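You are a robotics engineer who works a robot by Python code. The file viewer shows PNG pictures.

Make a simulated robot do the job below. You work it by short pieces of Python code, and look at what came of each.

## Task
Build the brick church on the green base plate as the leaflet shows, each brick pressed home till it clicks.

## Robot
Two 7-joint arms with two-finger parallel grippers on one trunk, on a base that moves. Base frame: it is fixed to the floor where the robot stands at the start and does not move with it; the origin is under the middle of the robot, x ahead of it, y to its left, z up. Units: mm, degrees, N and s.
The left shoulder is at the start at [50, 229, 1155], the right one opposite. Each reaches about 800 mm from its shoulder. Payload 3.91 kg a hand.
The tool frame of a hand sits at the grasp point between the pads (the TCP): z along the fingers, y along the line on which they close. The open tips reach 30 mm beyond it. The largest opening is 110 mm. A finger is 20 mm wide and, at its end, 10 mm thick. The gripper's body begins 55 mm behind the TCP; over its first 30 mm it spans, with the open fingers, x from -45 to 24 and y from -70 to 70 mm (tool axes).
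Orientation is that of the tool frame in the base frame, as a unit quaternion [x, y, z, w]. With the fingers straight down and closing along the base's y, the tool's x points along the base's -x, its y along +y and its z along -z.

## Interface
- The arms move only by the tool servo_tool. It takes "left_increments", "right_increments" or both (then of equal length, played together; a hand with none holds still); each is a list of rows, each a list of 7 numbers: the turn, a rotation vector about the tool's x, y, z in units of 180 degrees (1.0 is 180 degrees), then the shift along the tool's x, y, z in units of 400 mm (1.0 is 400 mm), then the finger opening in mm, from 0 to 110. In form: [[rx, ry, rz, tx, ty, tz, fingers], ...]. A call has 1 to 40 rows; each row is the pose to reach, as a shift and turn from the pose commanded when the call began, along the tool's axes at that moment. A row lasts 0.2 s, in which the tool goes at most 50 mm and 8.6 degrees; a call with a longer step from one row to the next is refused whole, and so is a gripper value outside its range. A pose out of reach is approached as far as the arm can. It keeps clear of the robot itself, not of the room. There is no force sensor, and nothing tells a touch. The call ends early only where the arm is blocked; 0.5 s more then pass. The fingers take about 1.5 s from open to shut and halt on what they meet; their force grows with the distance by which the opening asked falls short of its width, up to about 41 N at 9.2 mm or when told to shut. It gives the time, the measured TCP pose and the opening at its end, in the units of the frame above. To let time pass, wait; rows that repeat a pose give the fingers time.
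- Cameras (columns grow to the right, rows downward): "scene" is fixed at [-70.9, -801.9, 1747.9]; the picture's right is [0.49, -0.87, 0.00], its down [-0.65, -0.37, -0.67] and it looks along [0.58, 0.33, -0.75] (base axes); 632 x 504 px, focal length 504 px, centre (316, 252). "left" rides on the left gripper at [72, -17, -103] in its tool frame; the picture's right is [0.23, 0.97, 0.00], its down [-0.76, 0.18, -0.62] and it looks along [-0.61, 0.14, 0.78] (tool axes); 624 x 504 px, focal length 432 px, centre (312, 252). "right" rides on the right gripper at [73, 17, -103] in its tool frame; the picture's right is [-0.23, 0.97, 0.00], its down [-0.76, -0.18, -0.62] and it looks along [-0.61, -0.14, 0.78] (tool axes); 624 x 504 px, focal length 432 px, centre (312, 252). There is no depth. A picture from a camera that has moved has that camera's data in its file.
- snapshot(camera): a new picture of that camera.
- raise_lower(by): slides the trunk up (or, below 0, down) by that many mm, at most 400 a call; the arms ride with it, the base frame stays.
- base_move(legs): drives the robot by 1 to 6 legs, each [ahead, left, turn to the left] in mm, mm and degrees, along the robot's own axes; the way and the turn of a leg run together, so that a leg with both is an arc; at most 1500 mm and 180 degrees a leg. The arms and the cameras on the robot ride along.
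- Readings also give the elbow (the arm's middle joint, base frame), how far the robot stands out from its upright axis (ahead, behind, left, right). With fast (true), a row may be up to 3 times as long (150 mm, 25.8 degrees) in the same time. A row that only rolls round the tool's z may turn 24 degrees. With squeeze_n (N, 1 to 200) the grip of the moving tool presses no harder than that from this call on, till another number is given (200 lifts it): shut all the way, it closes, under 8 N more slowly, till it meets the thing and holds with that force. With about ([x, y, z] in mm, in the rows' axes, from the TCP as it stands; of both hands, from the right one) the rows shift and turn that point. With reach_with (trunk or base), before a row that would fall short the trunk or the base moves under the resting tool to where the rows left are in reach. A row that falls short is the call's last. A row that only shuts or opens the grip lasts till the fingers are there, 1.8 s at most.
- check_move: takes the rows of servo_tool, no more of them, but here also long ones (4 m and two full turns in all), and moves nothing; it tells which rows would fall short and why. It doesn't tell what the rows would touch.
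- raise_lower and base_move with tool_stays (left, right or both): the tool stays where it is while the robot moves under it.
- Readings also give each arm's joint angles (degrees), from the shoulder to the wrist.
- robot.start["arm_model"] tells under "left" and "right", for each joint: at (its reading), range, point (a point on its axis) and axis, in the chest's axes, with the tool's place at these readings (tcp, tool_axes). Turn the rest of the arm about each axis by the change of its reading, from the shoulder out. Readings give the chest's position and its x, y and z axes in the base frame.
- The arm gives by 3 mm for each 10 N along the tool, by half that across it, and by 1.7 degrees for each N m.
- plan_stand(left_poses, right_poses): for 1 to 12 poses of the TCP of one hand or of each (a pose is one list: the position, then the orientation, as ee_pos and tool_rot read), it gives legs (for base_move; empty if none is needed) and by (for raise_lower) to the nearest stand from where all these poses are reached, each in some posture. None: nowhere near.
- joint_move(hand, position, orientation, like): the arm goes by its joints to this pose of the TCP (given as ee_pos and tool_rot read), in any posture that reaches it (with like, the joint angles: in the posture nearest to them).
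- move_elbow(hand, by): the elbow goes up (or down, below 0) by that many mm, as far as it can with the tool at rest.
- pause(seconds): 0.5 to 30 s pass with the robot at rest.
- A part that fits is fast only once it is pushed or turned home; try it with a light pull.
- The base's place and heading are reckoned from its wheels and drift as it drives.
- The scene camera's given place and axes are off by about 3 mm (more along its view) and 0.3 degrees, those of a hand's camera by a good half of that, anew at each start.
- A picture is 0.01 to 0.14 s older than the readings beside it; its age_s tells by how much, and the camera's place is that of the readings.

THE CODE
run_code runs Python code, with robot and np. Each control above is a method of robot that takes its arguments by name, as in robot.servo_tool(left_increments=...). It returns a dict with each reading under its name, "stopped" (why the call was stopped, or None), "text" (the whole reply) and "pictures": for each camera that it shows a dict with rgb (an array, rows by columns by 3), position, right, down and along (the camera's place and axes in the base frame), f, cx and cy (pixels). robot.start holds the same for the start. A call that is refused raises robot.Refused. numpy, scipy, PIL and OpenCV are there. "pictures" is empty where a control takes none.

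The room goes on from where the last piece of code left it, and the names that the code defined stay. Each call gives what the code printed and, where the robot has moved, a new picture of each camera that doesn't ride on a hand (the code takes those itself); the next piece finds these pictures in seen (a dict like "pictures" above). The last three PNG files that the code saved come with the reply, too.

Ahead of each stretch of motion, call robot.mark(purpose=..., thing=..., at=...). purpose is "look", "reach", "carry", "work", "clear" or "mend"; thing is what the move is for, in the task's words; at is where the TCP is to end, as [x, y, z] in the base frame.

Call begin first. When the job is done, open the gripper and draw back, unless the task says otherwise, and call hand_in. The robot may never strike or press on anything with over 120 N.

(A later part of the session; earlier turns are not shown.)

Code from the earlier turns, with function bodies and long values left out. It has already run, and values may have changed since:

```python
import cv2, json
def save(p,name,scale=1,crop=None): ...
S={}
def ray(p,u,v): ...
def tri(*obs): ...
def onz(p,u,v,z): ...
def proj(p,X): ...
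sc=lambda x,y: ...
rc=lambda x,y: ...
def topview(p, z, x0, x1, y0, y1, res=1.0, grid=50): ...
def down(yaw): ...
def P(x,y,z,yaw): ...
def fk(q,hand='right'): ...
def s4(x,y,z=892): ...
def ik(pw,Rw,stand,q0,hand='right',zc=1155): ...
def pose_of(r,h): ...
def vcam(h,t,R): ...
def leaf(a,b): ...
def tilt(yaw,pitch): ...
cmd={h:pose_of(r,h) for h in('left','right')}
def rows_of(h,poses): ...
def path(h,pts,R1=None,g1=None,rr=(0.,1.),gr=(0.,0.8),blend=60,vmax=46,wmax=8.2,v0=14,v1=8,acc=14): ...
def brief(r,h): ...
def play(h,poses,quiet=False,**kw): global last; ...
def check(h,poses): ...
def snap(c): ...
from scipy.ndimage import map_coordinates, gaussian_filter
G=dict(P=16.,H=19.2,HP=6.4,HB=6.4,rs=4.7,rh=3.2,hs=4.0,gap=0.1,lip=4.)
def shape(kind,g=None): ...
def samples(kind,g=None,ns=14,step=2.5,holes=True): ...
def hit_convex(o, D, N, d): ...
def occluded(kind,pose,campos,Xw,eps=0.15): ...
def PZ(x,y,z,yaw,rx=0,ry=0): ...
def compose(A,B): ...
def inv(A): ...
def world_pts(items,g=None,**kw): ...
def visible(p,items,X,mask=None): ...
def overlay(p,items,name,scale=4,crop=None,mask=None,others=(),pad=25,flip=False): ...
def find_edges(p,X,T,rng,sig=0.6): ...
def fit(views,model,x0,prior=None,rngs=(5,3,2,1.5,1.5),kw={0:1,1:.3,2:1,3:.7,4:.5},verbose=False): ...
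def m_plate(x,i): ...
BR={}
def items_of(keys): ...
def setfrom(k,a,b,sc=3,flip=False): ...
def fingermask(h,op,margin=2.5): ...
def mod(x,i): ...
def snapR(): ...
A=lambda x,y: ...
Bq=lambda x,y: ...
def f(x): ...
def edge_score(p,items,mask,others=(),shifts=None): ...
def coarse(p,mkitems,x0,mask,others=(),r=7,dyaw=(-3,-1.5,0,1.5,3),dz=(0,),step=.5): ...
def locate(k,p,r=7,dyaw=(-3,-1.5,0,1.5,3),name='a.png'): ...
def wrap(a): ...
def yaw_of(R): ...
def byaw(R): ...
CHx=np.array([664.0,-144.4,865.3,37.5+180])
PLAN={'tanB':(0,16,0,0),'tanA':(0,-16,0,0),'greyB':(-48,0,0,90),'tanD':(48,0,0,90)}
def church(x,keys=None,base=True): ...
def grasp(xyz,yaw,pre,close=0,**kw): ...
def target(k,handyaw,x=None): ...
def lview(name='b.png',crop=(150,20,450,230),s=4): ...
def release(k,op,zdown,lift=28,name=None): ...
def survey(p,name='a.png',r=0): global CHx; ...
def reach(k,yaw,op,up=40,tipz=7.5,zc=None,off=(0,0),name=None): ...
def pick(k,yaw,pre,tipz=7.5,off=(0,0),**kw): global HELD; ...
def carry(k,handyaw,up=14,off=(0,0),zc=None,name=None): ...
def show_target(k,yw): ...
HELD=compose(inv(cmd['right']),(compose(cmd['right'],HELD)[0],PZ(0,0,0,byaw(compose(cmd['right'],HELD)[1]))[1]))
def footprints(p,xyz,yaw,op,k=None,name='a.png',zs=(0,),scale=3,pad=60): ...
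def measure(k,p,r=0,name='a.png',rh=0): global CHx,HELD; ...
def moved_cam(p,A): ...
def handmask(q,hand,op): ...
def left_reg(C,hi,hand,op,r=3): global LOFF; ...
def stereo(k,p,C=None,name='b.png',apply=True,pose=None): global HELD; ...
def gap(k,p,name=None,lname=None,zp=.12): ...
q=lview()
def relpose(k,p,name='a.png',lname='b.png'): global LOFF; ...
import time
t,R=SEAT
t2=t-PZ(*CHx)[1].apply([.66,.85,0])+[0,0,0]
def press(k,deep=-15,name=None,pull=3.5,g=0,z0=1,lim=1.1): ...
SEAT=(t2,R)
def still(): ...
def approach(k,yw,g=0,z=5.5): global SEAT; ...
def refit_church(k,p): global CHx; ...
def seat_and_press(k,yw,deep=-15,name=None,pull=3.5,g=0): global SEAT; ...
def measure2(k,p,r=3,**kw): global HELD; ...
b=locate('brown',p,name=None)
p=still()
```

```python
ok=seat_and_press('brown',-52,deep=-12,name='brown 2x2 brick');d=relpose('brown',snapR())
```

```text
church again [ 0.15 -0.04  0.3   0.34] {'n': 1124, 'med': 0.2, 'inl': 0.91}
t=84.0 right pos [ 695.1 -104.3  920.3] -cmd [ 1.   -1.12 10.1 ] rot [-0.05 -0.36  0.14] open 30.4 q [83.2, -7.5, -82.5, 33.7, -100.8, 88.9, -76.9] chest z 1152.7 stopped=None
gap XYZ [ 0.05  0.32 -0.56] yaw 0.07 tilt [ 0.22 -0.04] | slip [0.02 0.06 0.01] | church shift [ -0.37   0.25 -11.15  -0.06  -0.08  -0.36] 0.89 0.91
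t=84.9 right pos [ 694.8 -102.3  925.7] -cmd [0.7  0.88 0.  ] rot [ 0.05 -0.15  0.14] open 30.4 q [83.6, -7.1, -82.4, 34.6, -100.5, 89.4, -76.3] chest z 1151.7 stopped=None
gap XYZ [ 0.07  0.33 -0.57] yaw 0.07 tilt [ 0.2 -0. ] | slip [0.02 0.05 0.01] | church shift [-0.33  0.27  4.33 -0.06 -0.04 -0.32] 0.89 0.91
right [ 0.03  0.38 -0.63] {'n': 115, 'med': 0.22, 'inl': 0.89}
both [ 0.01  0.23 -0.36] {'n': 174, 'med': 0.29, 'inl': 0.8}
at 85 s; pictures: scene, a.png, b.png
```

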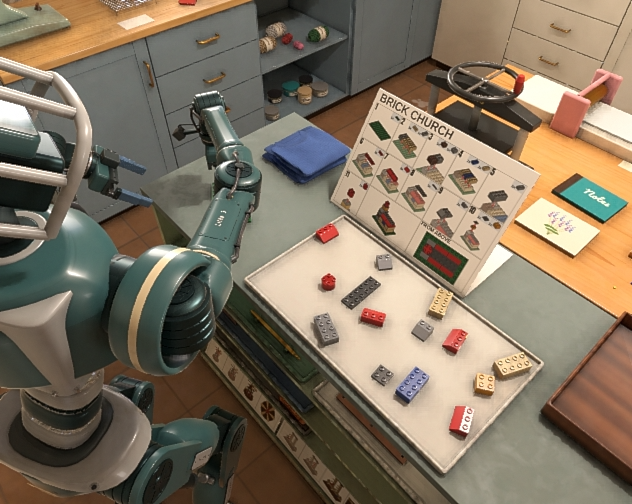

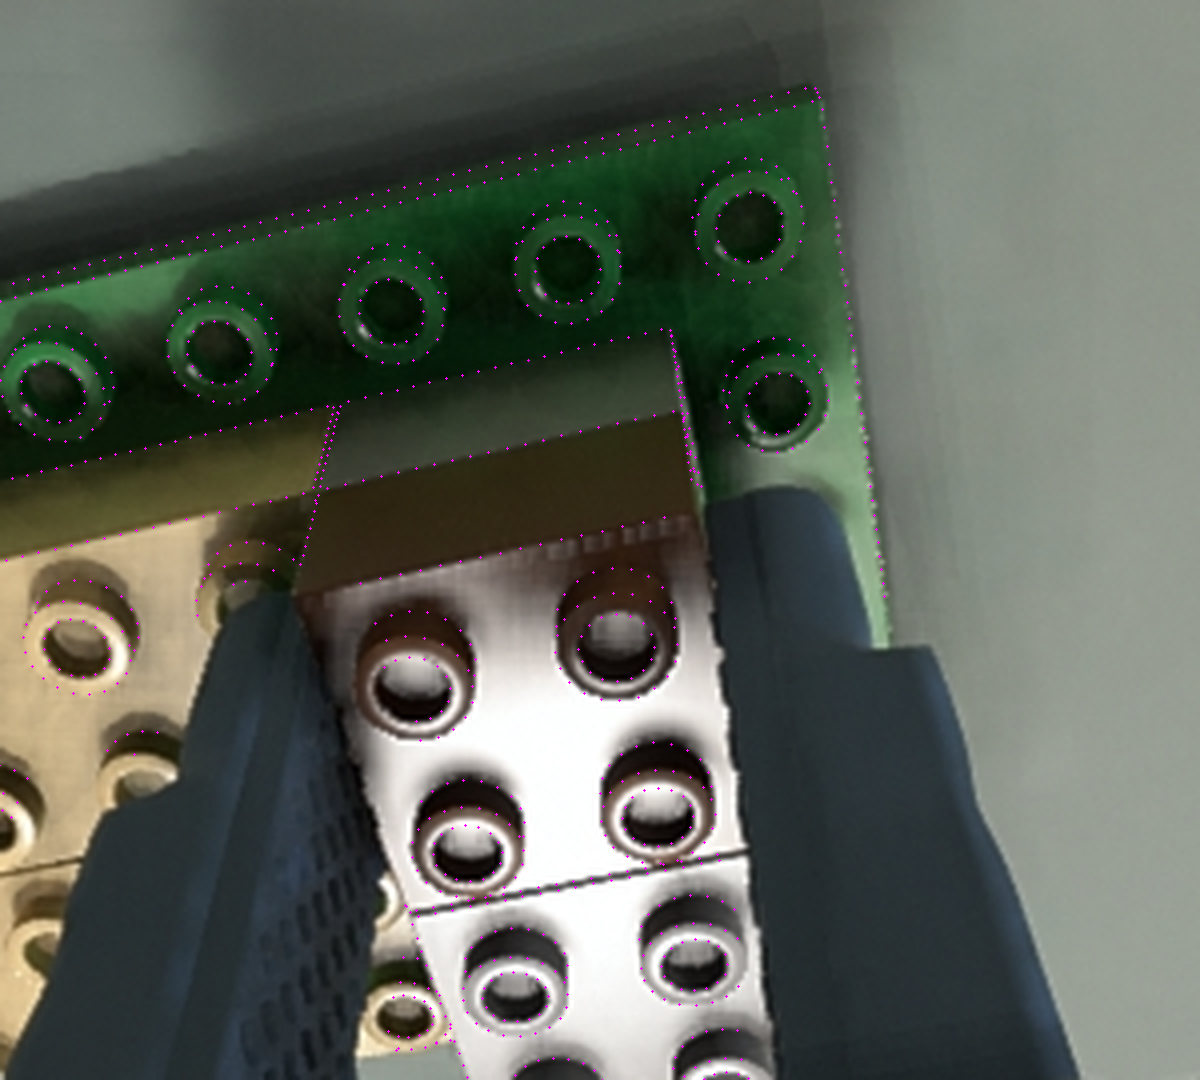

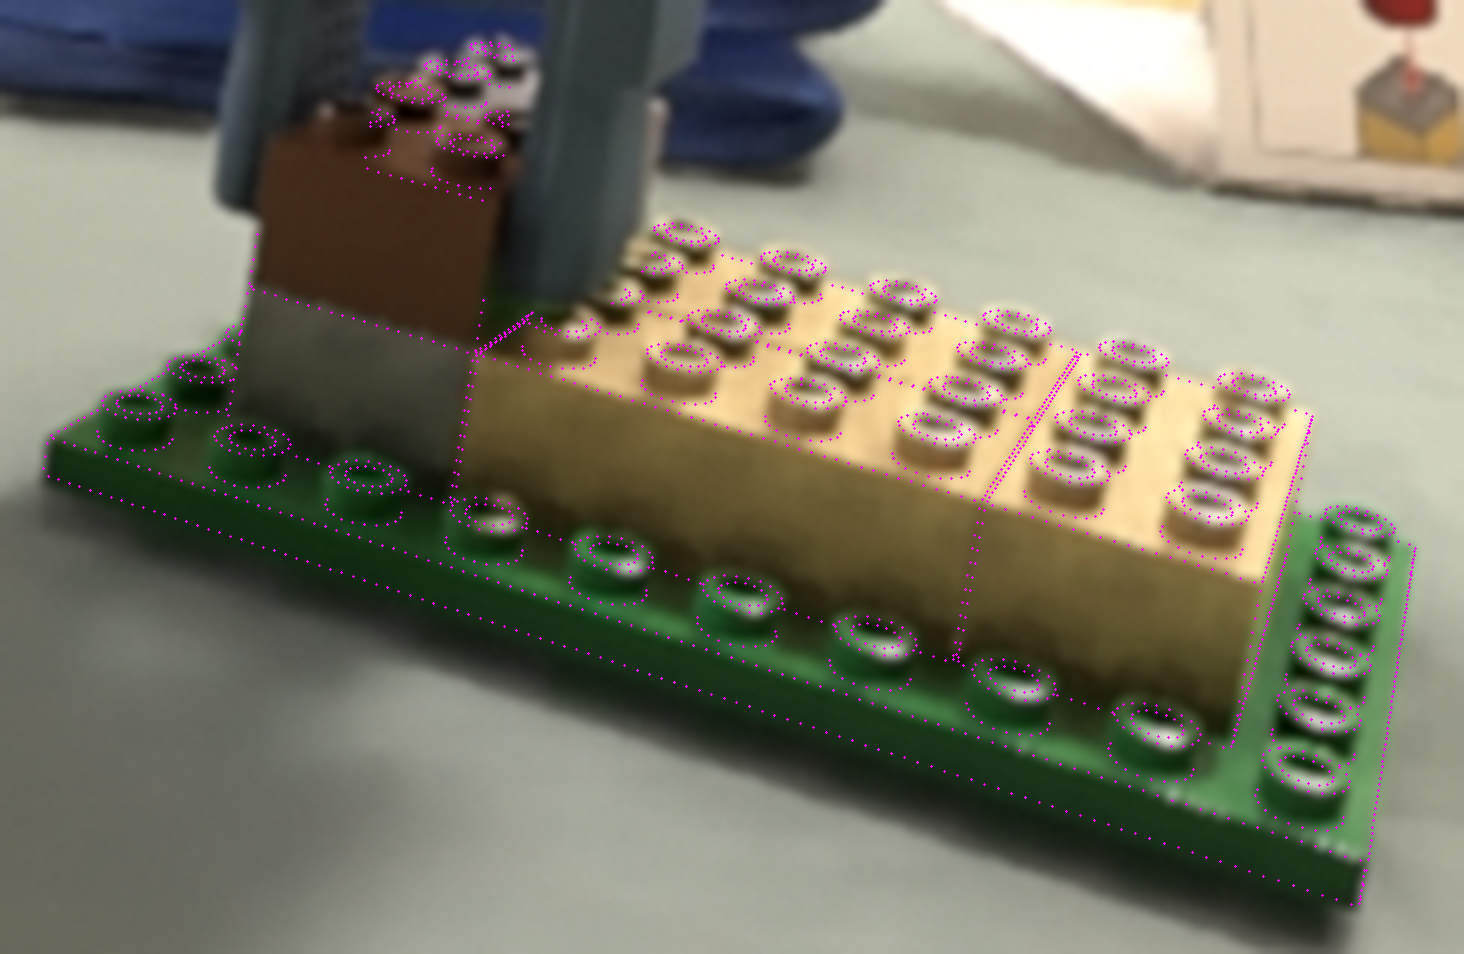

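```python
release('brown',44,0.2,name='brown 2x2 brick (step 3)')
p=snapR();survey(p,None)
BR['tanC'][1][3]=0.5
reach('tanC',BR['tanC'][1][3]-90,75,name='tan 2x4 brick (step 4)')
p=still();b=locate('tanC',p,name=None)
footprints(p,b[:3]+[0,0,37.5],b[3]-90,70,'tanC',zs=(0,12),pad=70)
```

```text
t=86.5 right pos [ 694.9 -102.7  950.1] -cmd [ 0.8   0.48 -0.1 ] rot [ 0.05 -0.15  0.14] open 44.4 q [86.0, -6.7, -81.6, 35.7, -99.5, 91.8, -75.7] chest z 1151.9 stopped=None
church [ 666.49 -144.96  865.38  217.52] change [ 0.44  0.43 -0.5   0.07] {'n': 1580, 'med': 0.25, 'inl': 0.85}
t=90.4 right pos [ 613.8 -726.   943. ] -cmd [0.33 0.46 0.9 ] rot [-0.16 -0.16  0.15] open 75.1 q [72.9, 82.0, -73.7, 75.5, -92.2, 88.6, -87.6] chest z 1151.9 stopped=None
tanC [ 613.26 -723.9   864.69    0.94] moved [-0.21  2.56  0.09  0.44] {'n': 288, 'med': 0.22, 'inl': 0.88}
at 90 s; pictures: scene, a.png
```

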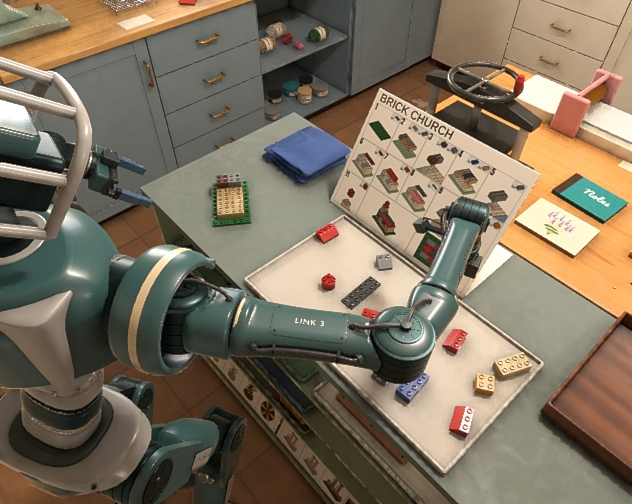

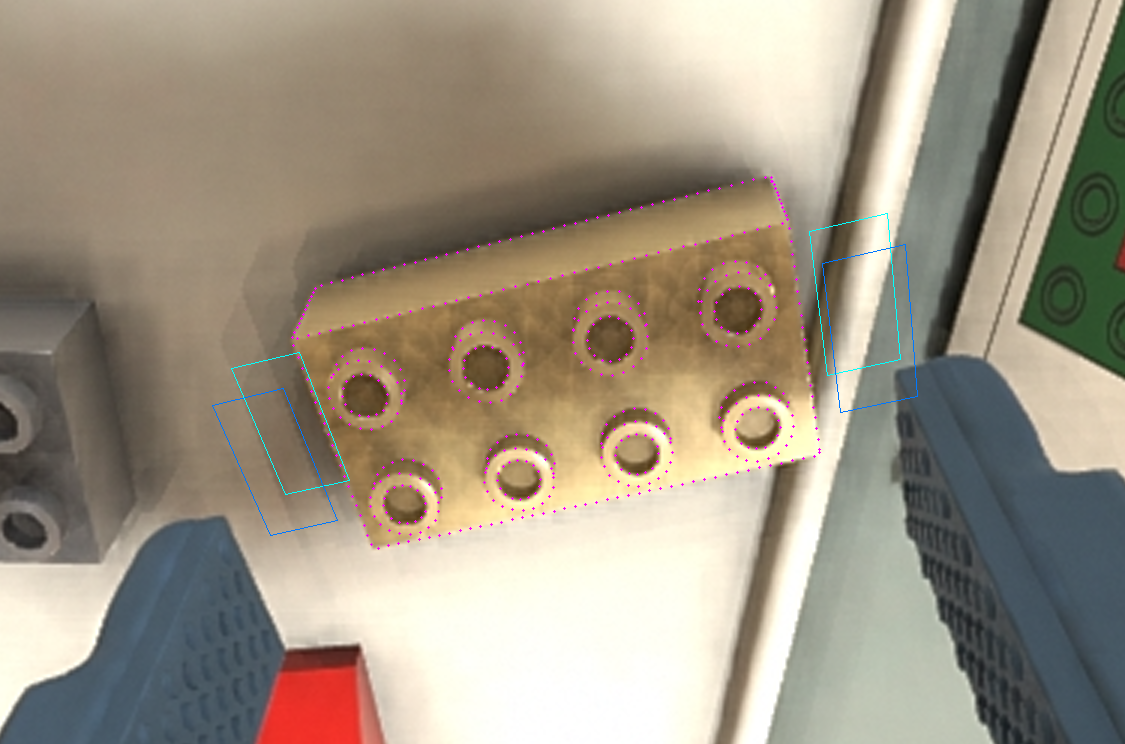

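```python
S['h7']=p
nrm=np.array([np.cos(np.radians(-18.7)),np.sin(np.radians(-18.7)),0]);tng=np.array([-nrm[1],nrm[0],0])
import matplotlib;matplotlib.use('Agg');import matplotlib.pyplot as plt
fig,ax=plt.subplots(3,1,figsize=(13,11))
for a,(q,s0) in zip(ax,[(S['h7'],-430),(S['h7'],-550),(S['h1'],-300)]):
    D=np.arange(820,900,.2);X=nrm*D[:,None]+tng*s0+[0,0,864.6];uv=proj(q,X)-.5
    a.plot(D,map_coordinates(q['rgb'].mean(2),[uv[:,1],uv[:,0]],order=1));a.set_title(f"s={s0} cam depth {q['position']@nrm:.1f} height {q['position'][2]-864.6:.1f}");a.set_xticks(np.arange(820,900,4));a.grid()
plt.tight_layout();plt.savefig('a.png')
save(topview(p,872,620,700,-780,-660,0.12,grid=10),'b.png')
# leaflet plane from its corners
q=S['right2'];f2=lambda x,y:(q,624-x/2,340-y/2)
print(tri(f2(243,199),(S['scene'],320+303/5,80+38/5)),tri(f2(1090,83),(S['scene'],320+1105/5,80+472/5)))
```

```text
Traceback (most recent call last):
  File "code49", line 4, in <module>
    import matplotlib;matplotlib.use('Agg');import matplotlib.pyplot as plt
    ^^^^^^^^^^^^^^^^^
ModuleNotFoundError: No module named 'matplotlib'
at 90 s; pictures: none, as the robot has not moved
```

```python
strips=[]
for q,s0 in [(S['h7'],-430),(S['h7'],-550),(S['h1'],-300),(S['right1'],-400)]:
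    D=np.arange(820,920,1/12.);Sx=np.arange(s0-6,s0+6,1/12.)
    X=nrm*D[None,:,None]+tng*Sx[:,None,None]+[0,0,864.6];uv=(proj(q,X)-.5).astype(np.float32)
    im=cv2.remap(q['rgb'],uv[...,0],uv[...,1],cv2.INTER_CUBIC)
    for d in range(820,920,5): cv2.line(im,((d-820)*12,0),((d-820)*12,14),(0,0,255),1);cv2.putText(im,str(d),((d-820)*12-12,28),0,.4,(0,0,255),1)
    strips.append(im);print(s0,q['position']@nrm,q['position'][2]-864.6)
save(np.vstack(strips),'a.png')
q=S['right2'];f2=lambda x,y:(q,624-x/2,340-y/2)
tl=tri(f2(243,199),(S['scene'],320+303/5,80+38/5));print(tl,tl[0]@nrm)
print([onz(S['right1'],x/1.5,y/1.5,861)@nrm for x,y in[(625,432),(135,333)]])
```

```text
-430 808.2503721145072 179.07137735117124
-550 808.2503721145072 179.07137735117124
-300 664.7671894375237 178.97137735117133
-400 520.4312106281437 427.4
(array([ 926.6 , -415.31, 1129.43]), [2.9, 2.9]) 1010.8437022275047
[np.float64(874.4639812813105), np.float64(876.6673553046766)]
at 90 s; pictures: a.png
```

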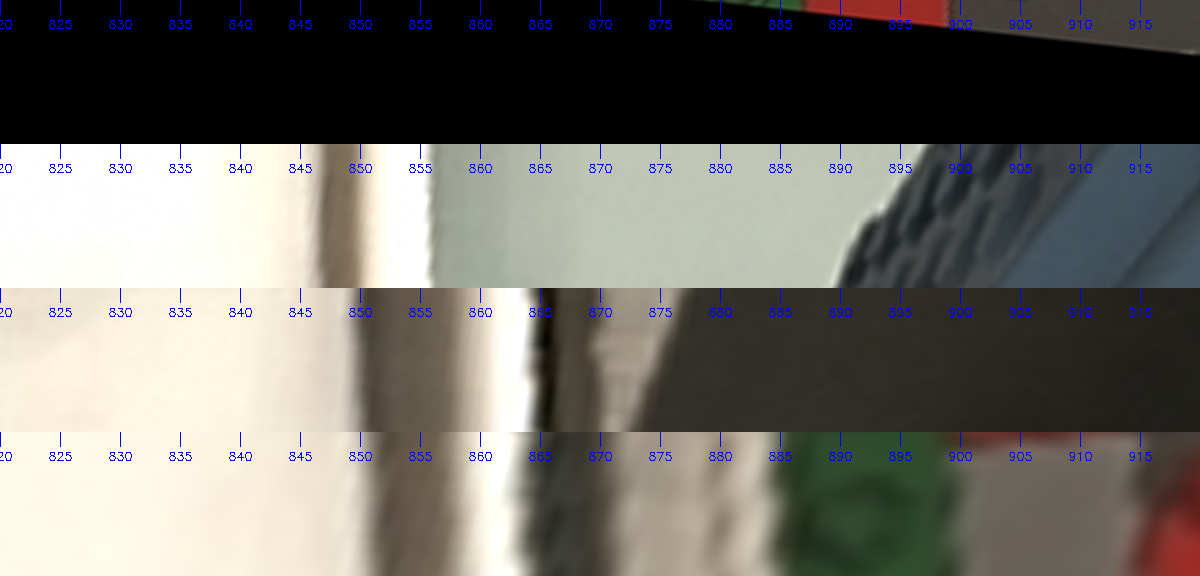

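```python
pick('tanC',b[3]-90,71,tipz=9.7)
carry('tanC',-142,off=(3,0),name='tan 2x4 brick (step 4)')
p=still();measure2('tanC',p,r=4);show_target('tanC',-142)
```

```text
t=92.4 right pos [ 613.  -724.7  904.9] -cmd [-0.26 -0.8   0.51] rot [0.16 0.   0.04] open 62.3 q [68.5, 81.1, -75.4, 74.7, -91.2, 82.7, -88.1] chest z 1151.9 stopped=None
t=96.4 right pos [ 676.8 -136.9  938.6] -cmd [0.   0.14 0.32] rot [ 0.07 -0.22  0.29] open 62.3 q [83.0, 4.5, -80.6, 55.0, -101.0, 93.0, 21.6] chest z 1150.2 stopped=None
held change [ 0.22 -0.57  0.75  0.13] free tilt [0.33 0.41] {'n': 251, 'med': 0.23, 'inl': 0.86}
church [ 666.72 -144.55  865.21  217.29] change [ 0.23  0.41 -0.17 -0.24] tilt [-0.24 -0.18] {'n': 1017, 'med': 0.22, 'inl': 0.87}
stereo change [ 0.01  0.12  0.23 -0.04] {'n': 294, 'med': 0.23, 'inl': 0.91} left alone dz [0.38] left reg {'n': 330, 'med': 0.34, 'inl': 0.7}
to go [  2.91   2.67 -15.03] [-0.   -0.   -0.35]
at 96 s; pictures: scene, a.png, b.png
```

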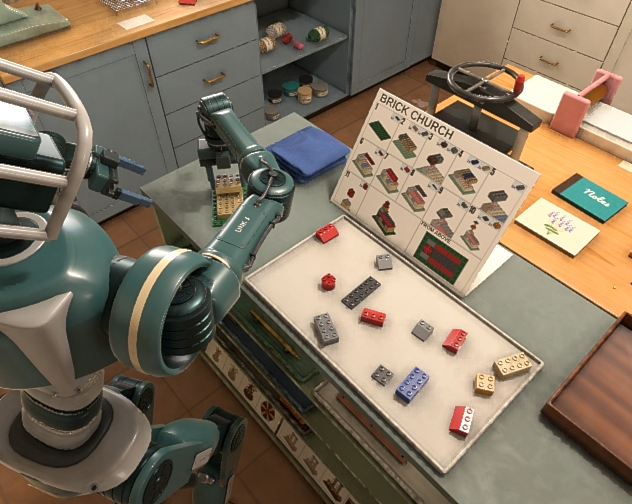

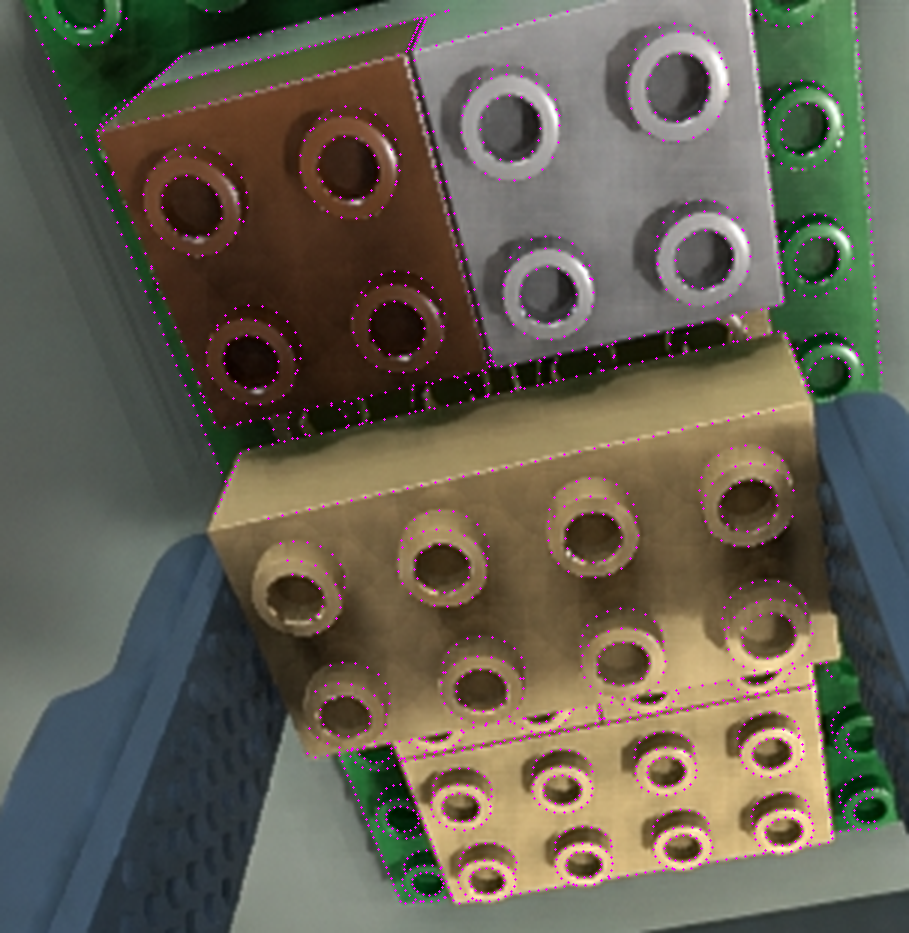

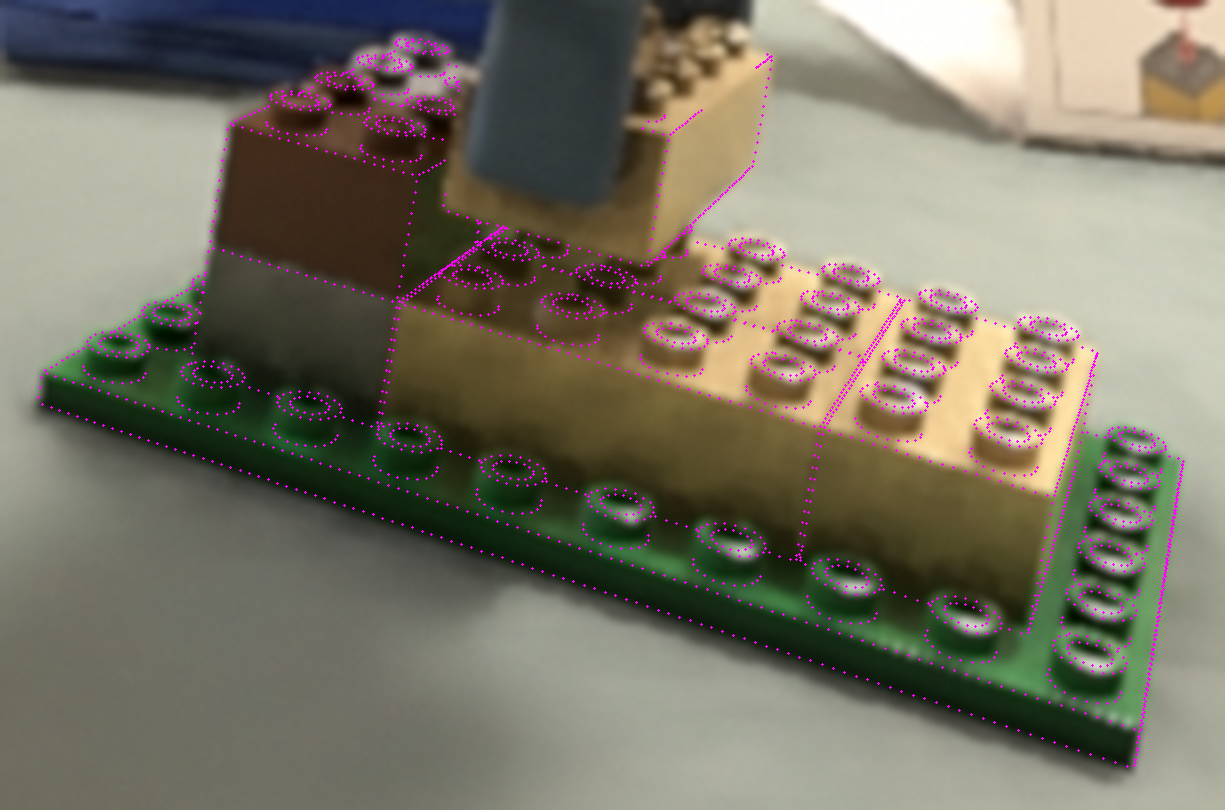

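```python
ok=seat_and_press('tanC',-142,name='tan 2x4 brick');d=relpose('tanC',snapR(),'c.png',None)
if ok and abs(d[2])<.8:
    release('tanC',76,0.3,name='tan 2x4 brick (step 4)')
    p=snapR();survey(p,None)
    reach('blue',BR['blue'][1][3]-90,76,name='blue 2x4 brick (step 4)')
    p=still();b=locate('blue',p,name=None)
    footprints(p,b[:3]+[0,0,37.5],b[3]-90,72,'blue',zs=(0,12),pad=70)
```

```text
church again [-0.58  0.44  0.2   0.17] {'n': 1074, 'med': 0.22, 'inl': 0.88}
t=99.1 right pos [ 679.  -133.5  924.2] -cmd [-0.1   0.39 15.75] rot [ 0.07 -0.58 -0.04] open 62.3 q [81.7, 3.0, -81.4, 52.1, -101.8, 91.1, 20.6] chest z 1152.3 stopped=None
gap XYZ [-0.17  0.16  0.24] yaw 0.12 tilt [ 0.35 -0.36] | slip [-0.01  0.05  0.01] | church shift [ -0.41   0.1  -15.11  -0.05  -0.43  -0.42] 0.88 0.88
t=100.2 right pos [ 680.3 -133.4  927.3] -cmd [1.2  0.49 0.35] rot [ 0.07 -0.22 -0.15] open 62.3 q [82.2, 3.4, -81.2, 52.8, -101.4, 91.7, 21.1] chest z 1149.7 stopped=None
gap XYZ [-0.15  0.15  0.2 ] yaw 0.12 tilt [ 0.25 -0.34] | slip [-0.02  0.04  0.01] | church shift [-0.39  0.12  3.41 -0.06 -0.42 -0.35] 0.88 0.87
right [-0.26  0.19  0.31] {'n': 208, 'med': 0.23, 'inl': 0.88}
both [-0.38  0.22  0.52] {'n': 263, 'med': 0.21, 'inl': 0.87}
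t=101.7 right pos [ 677.9 -134.9  951. ] -cmd [-1.2  -1.01 -0.45] rot [ 0.07 -0.22 -0.15] open 76.1 q [84.3, 3.7, -80.3, 53.7, -100.2, 93.9, 21.6] chest z 1149.8 stopped=None
church [ 666.92 -143.52  866.11  217.36] change [ 0.79  0.59  0.7  -0.1 ] {'n': 1594, 'med': 0.24, 'inl': 0.88}
t=105.7 right pos [ 409.2 -746.1  942.3] -cmd [-0.39 -1.93  0.2 ] rot [-0.07  0.09 -0.2 ] open 76.1 q [75.2, 120.5, -85.8, 111.4, -86.1, 79.4, -76.2] chest z 1149.2 stopped=None
blue [ 411.   -740.82  864.15  -13.15] moved [ 1.41  3.35 -0.45 -0.02] {'n': 301, 'med': 0.2, 'inl': 0.91}
at 106 s; pictures: scene, c.png, a.png
```

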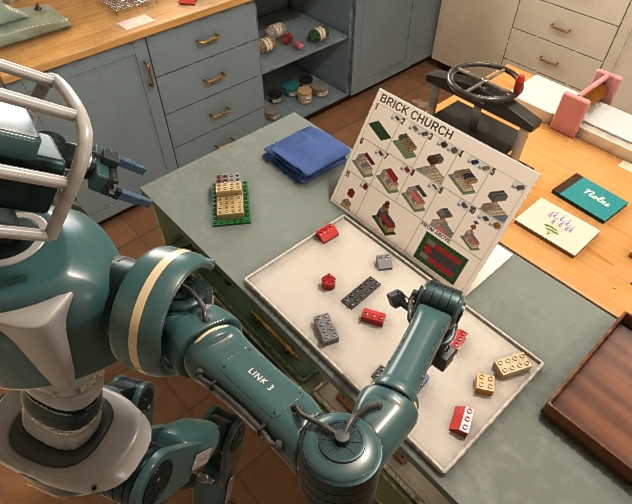

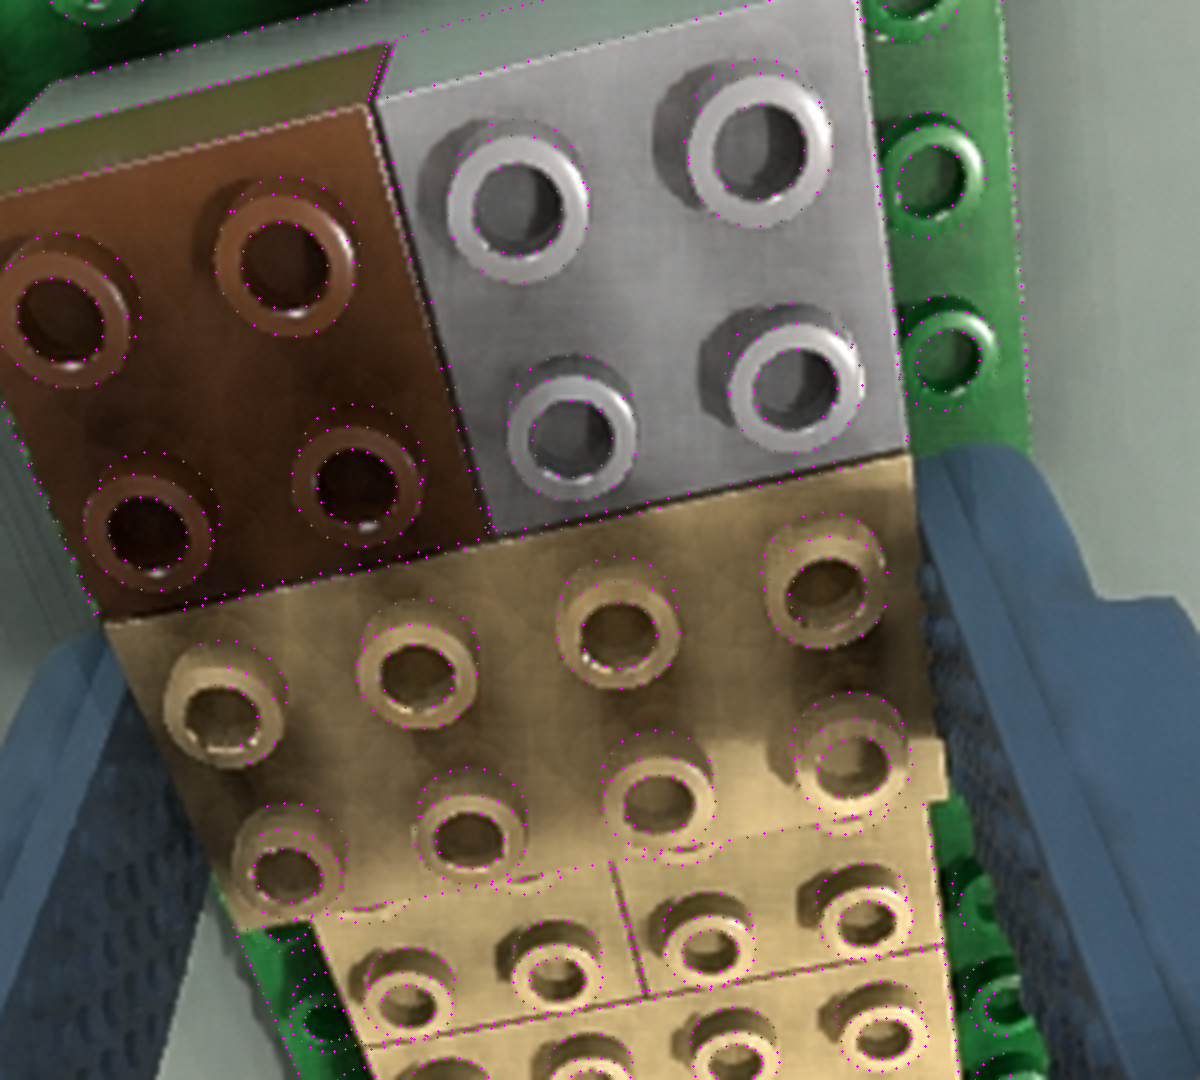

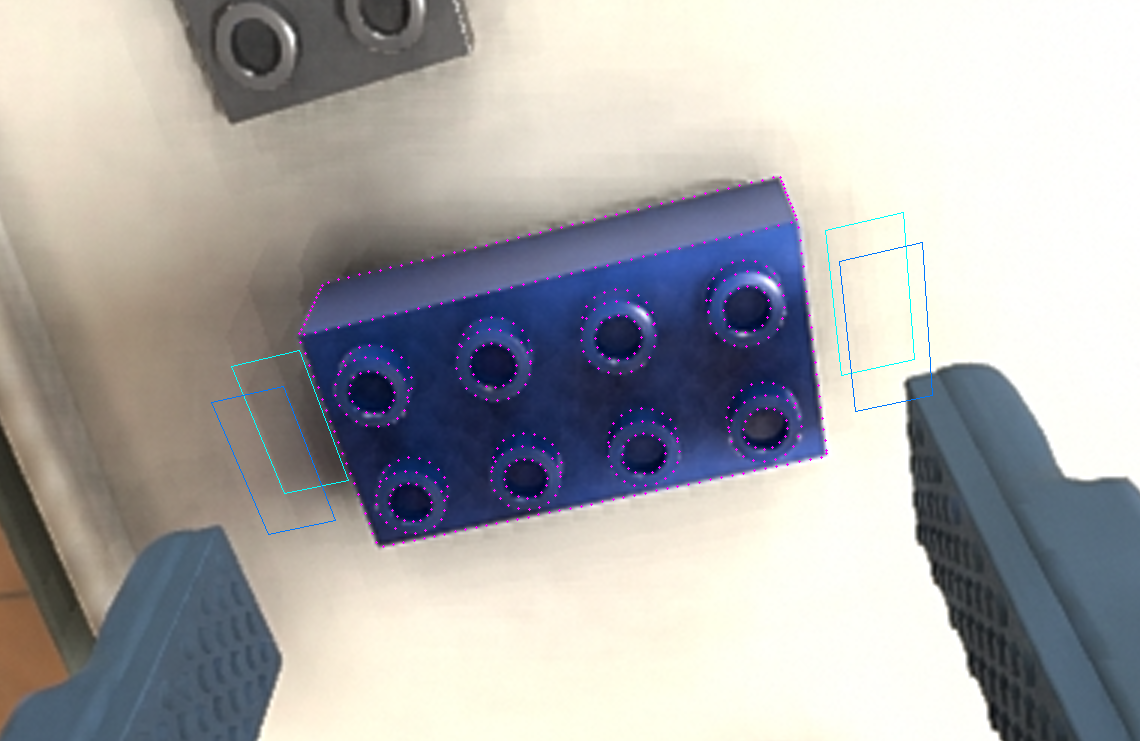

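```python
pick('blue',b[3]-90,72)
carry('blue',-142,off=(3,0),name='blue 2x4 brick (step 4)')
p=still();measure2('blue',p,r=4);show_target('blue',-142)
```

```text
t=107.6 right pos [ 412.9 -741.4  902.6] -cmd [ 1.9  -0.58  0.95] rot [ 0.02  0.16 -0.09] open 62.4 q [73.3, 118.2, -92.0, 110.9, -88.5, 71.8, -74.8] chest z 1149.2 stopped=None
t=111.8 right pos [ 652.4 -154.   936.3] -cmd [ 0.58  1.05 -0.51] rot [ 0.   -0.36 -0.02] open 62.4 q [80.9, 10.6, -79.4, 67.5, -102.0, 94.7, 27.9] chest z 1150.0 stopped=None
held change [ 0.12 -0.66  0.32 -0.09] free tilt [0.45 0.23] {'n': 244, 'med': 0.27, 'inl': 0.84}
church [ 666.25 -144.48  865.74  217.27] change [-0.68 -0.96 -0.38 -0.09] tilt [-0.28 -0.13] {'n': 657, 'med': 0.23, 'inl': 0.89}
stereo change [ 0.04  0.13  0.23 -0.04] {'n': 296, 'med': 0.3, 'inl': 0.83} left alone dz [0.86] left reg {'n': 366, 'med': 0.31, 'inl': 0.72}
to go [  2.09   1.35 -14.81] [-0.    0.    0.03]
at 112 s; pictures: scene, a.png, b.png
```

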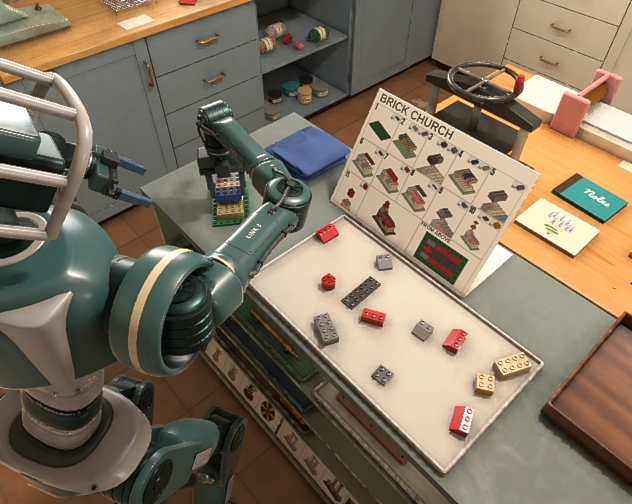

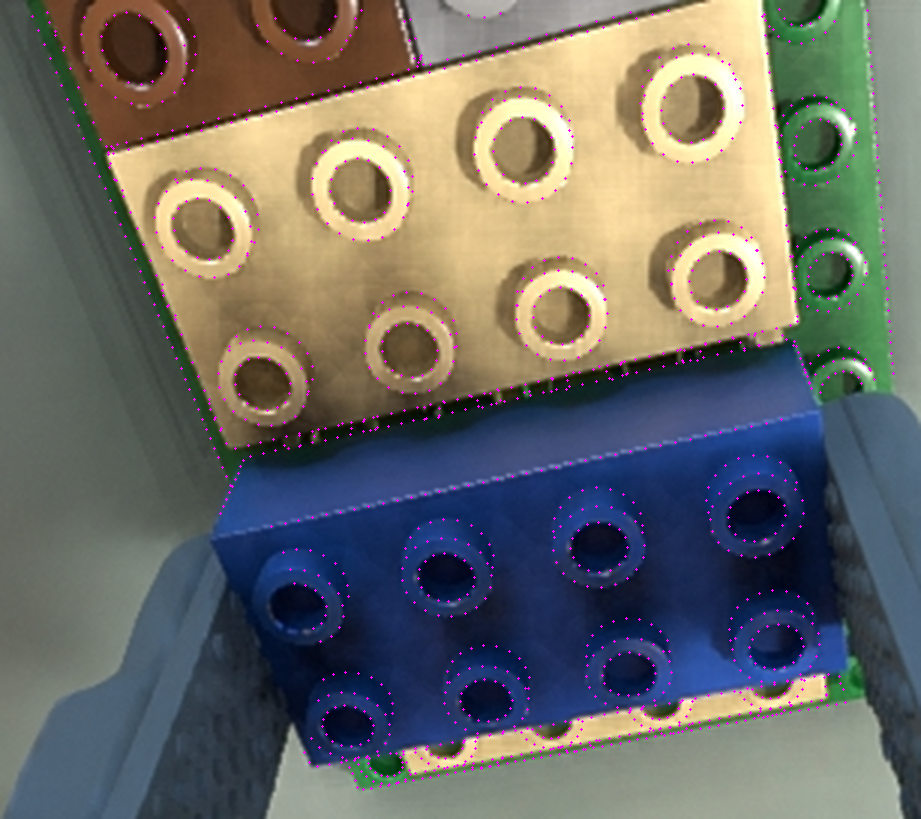

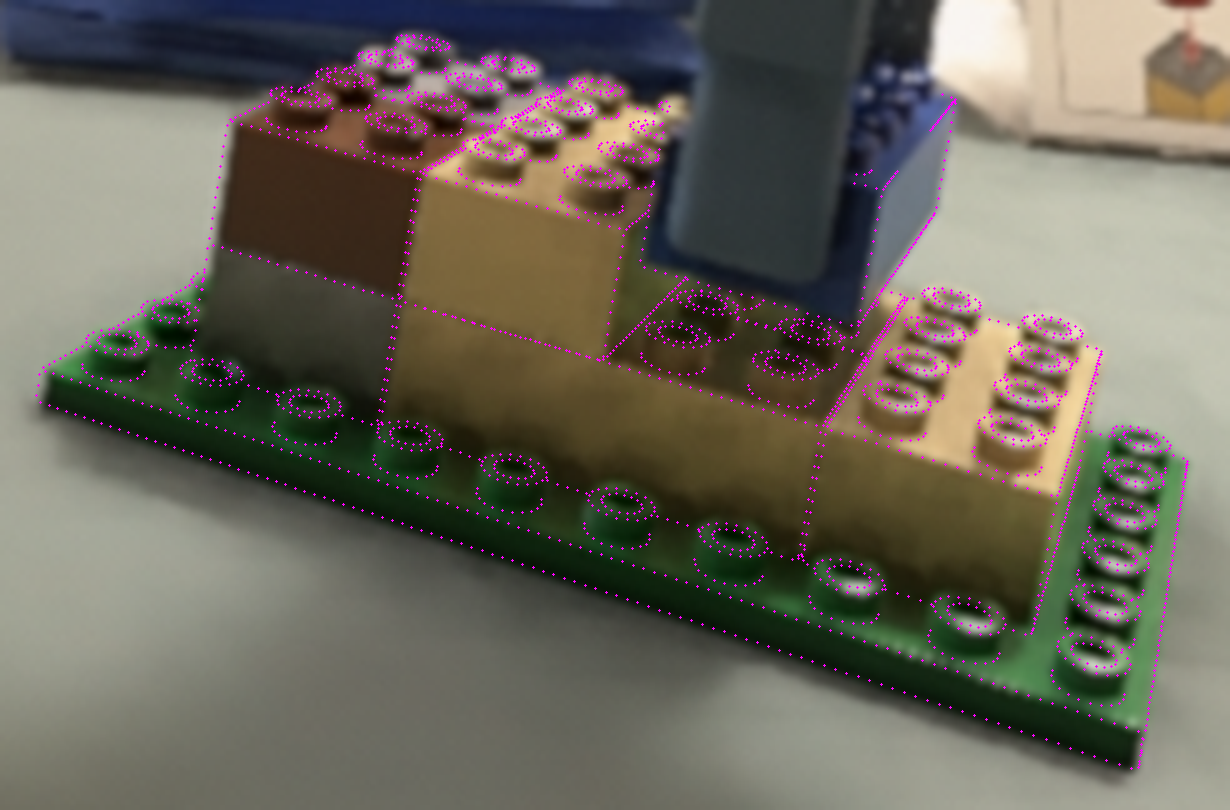

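```python
ok=seat_and_press('blue',-142,name='blue 2x4 brick');d=relpose('blue',snapR(),'c.png',None)
if ok and abs(d[2])<.8:
    release('blue',76,0.3,name='blue 2x4 brick (step 4)')
    p=snapR();survey(p,None)
    BR['tanE'][1][:2]+=[1,3]
    reach('tanE',BR['tanE'][1][3]-90,75,name='last tan 2x4 brick (step 4)')
    p=still();b=locate('tanE',p,name=None)
    footprints(p,b[:3]+[0,0,37.5],b[3]-90,71,'tanE',zs=(0,12),pad=70)
```

```text
church again [-0.13  0.21 -0.56 -0.02] {'n': 758, 'med': 0.21, 'inl': 0.91}
t=114.5 right pos [ 655.  -153.5  921. ] -cmd [ 1.22 -0.02 14.55] rot [ 0.33 -0.25 -0.03] open 62.4 q [79.6, 10.1, -80.0, 65.8, -102.8, 92.8, 26.7] chest z 1151.1 stopped=None
gap XYZ [-0.06  0.02 -0.06] yaw 0.06 tilt [ 0.43 -0.21] | slip [0.03 0.09 0.02] | church shift [ -0.1   -0.01 -15.03   0.03  -0.14  -0.36] 0.91 0.87
t=115.6 right pos [ 654.5 -153.7  925.4] -cmd [ 0.72 -0.22  0.45] rot [0.   0.   0.08] open 62.4 q [80.1, 10.1, -80.0, 66.1, -102.4, 93.5, 27.1] chest z 1151.4 stopped=None
gap XYZ [-0.05  0.01 -0.1 ] yaw 0.05 tilt [ 0.3  -0.19] | slip [0.01 0.09 0.01] | church shift [-0.06  0.03  3.55  0.03 -0.14 -0.21] 0.89 0.88
right [-0.01  0.   -0.1 ] {'n': 195, 'med': 0.21, 'inl': 0.9}
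both [-0.12  0.03  0.08] {'n': 263, 'med': 0.22, 'inl': 0.86}
t=117.3 right pos [ 653.9 -153.9  949.7] -cmd [ 0.12 -0.42  0.25] rot [0.   0.   0.08] open 76.4 q [82.3, 10.1, -78.9, 66.5, -101.0, 95.8, 27.4] chest z 1151.4 stopped=None
church [ 666.05 -144.16  865.45  217.31] change [-0.07  0.11  0.26  0.06] {'n': 1175, 'med': 0.22, 'inl': 0.9}
t=121.8 right pos [ 540.7 -894.6  943. ] -cmd [-0.38 -0.27  0.9 ] rot [ 0.15 -0.06 -0.09] open 75.5 q [65.9, 86.3, -67.1, 47.3, -90.1, 88.2, -77.6] chest z 1151.4 stopped=None
tanE [ 540.59 -894.33  864.66  -42.73] moved [-0.5  -0.    0.06 -0.73] {'n': 322, 'med': 0.19, 'inl': 0.94}
at 122 s; pictures: scene, c.png, a.png
```

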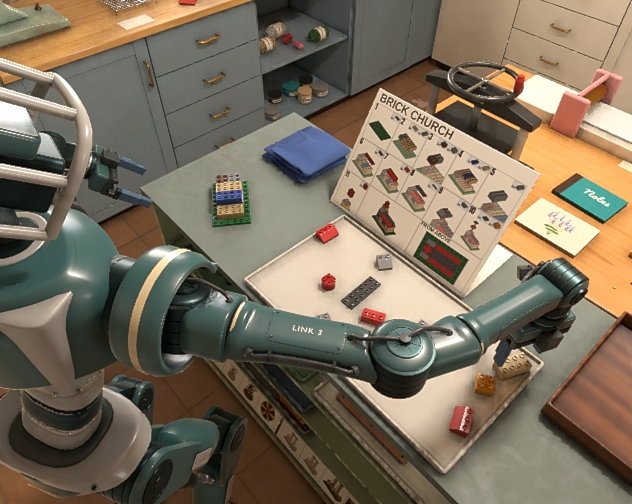

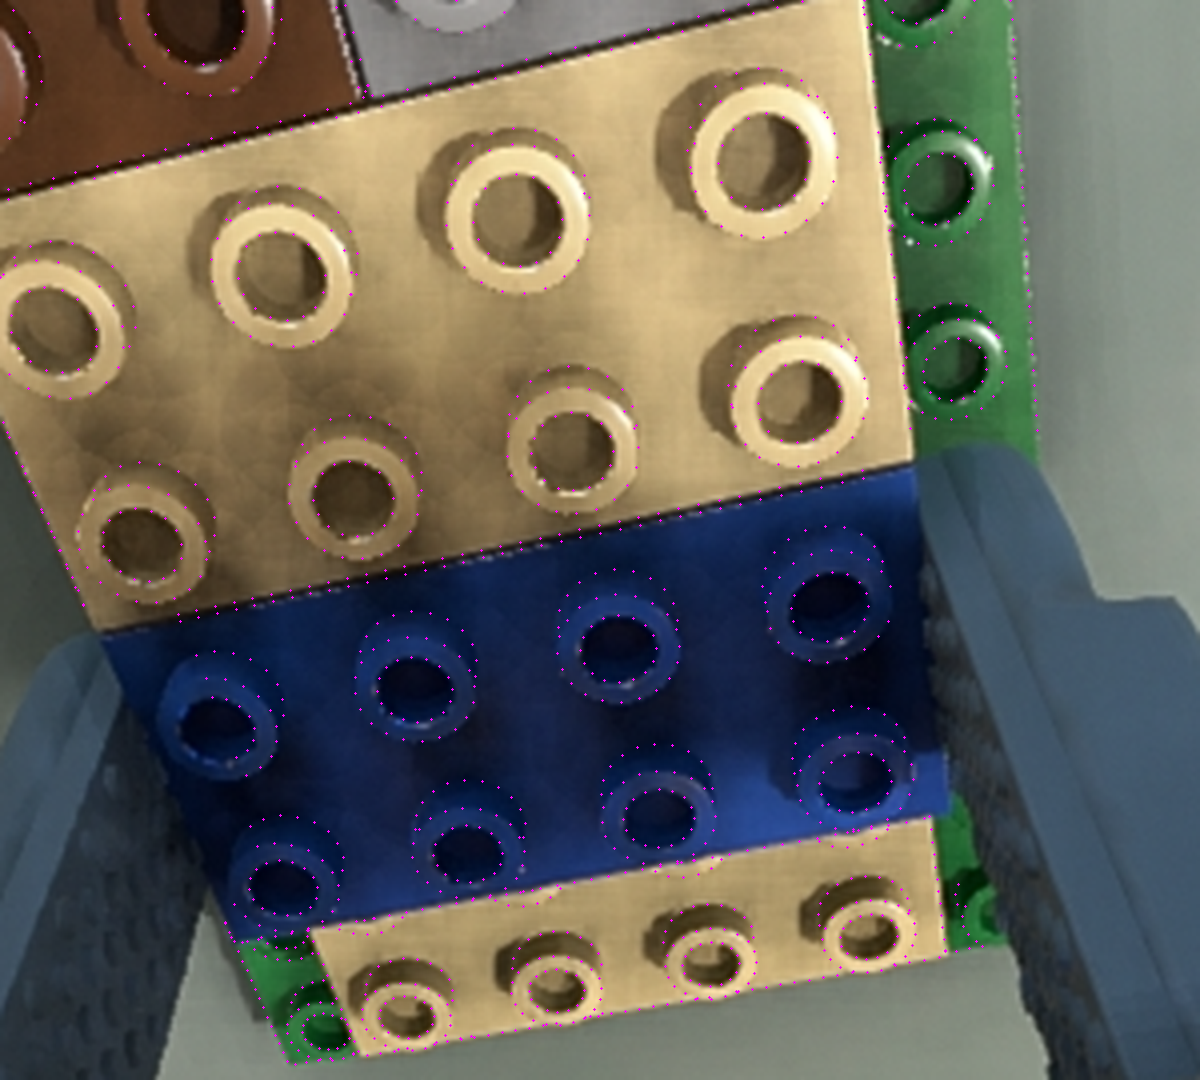

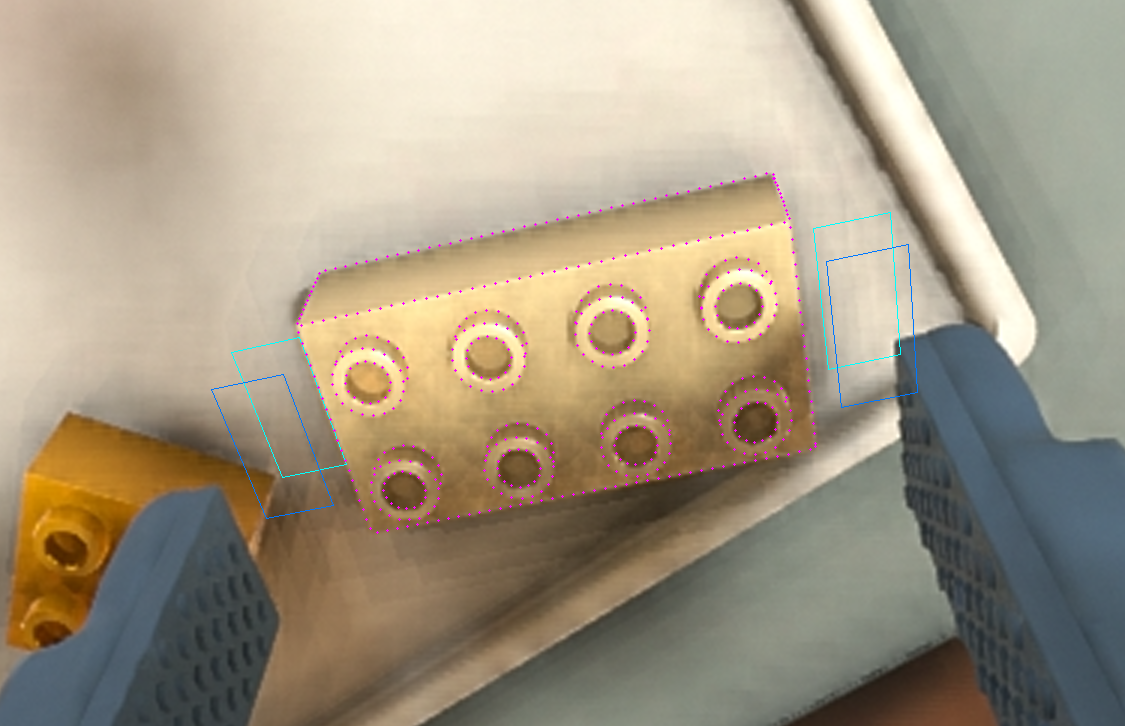

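```python
pick('tanE',b[3]-90,70,tipz=8.5)
carry('tanE',-142,off=(3,0),name='last tan 2x4 brick (step 4)')
p=still();measure2('tanE',p,r=4);show_target('tanE',-142)
```

```text
t=123.6 right pos [ 539.5 -894.9  904.2] -cmd [-1.09 -0.57  1.04] rot [0.21 0.09 0.27] open 62.6 q [60.4, 85.2, -69.8, 46.0, -85.1, 81.8, -77.9] chest z 1151.4 stopped=None
t=128.3 right pos [ 625.1 -174.7  936.6] -cmd [-0.38  0.37 -0.55] rot [0.33 0.11 0.14] open 62.6 q [78.8, 16.3, -77.9, 78.6, -102.2, 96.2, 32.6] chest z 1151.3 stopped=None
held change [ 0.12  0.21  0.54 -0.27] free tilt [0.06 0.32] {'n': 252, 'med': 0.25, 'inl': 0.86}
church [ 666.27 -145.29  865.85  217.05] change [ 0.23 -1.13  0.4  -0.27] tilt [ 0.17 -0.01] {'n': 508, 'med': 0.24, 'inl': 0.87}
stereo change [ 0.05  0.15  0.26 -0.06] {'n': 302, 'med': 0.23, 'inl': 0.84} left alone dz [0.58] left reg {'n': 424, 'med': 0.35, 'inl': 0.73}
to go [  2.16   0.8  -14.27] [-0.   -0.    0.04]
at 128 s; pictures: scene, a.png, b.png
```

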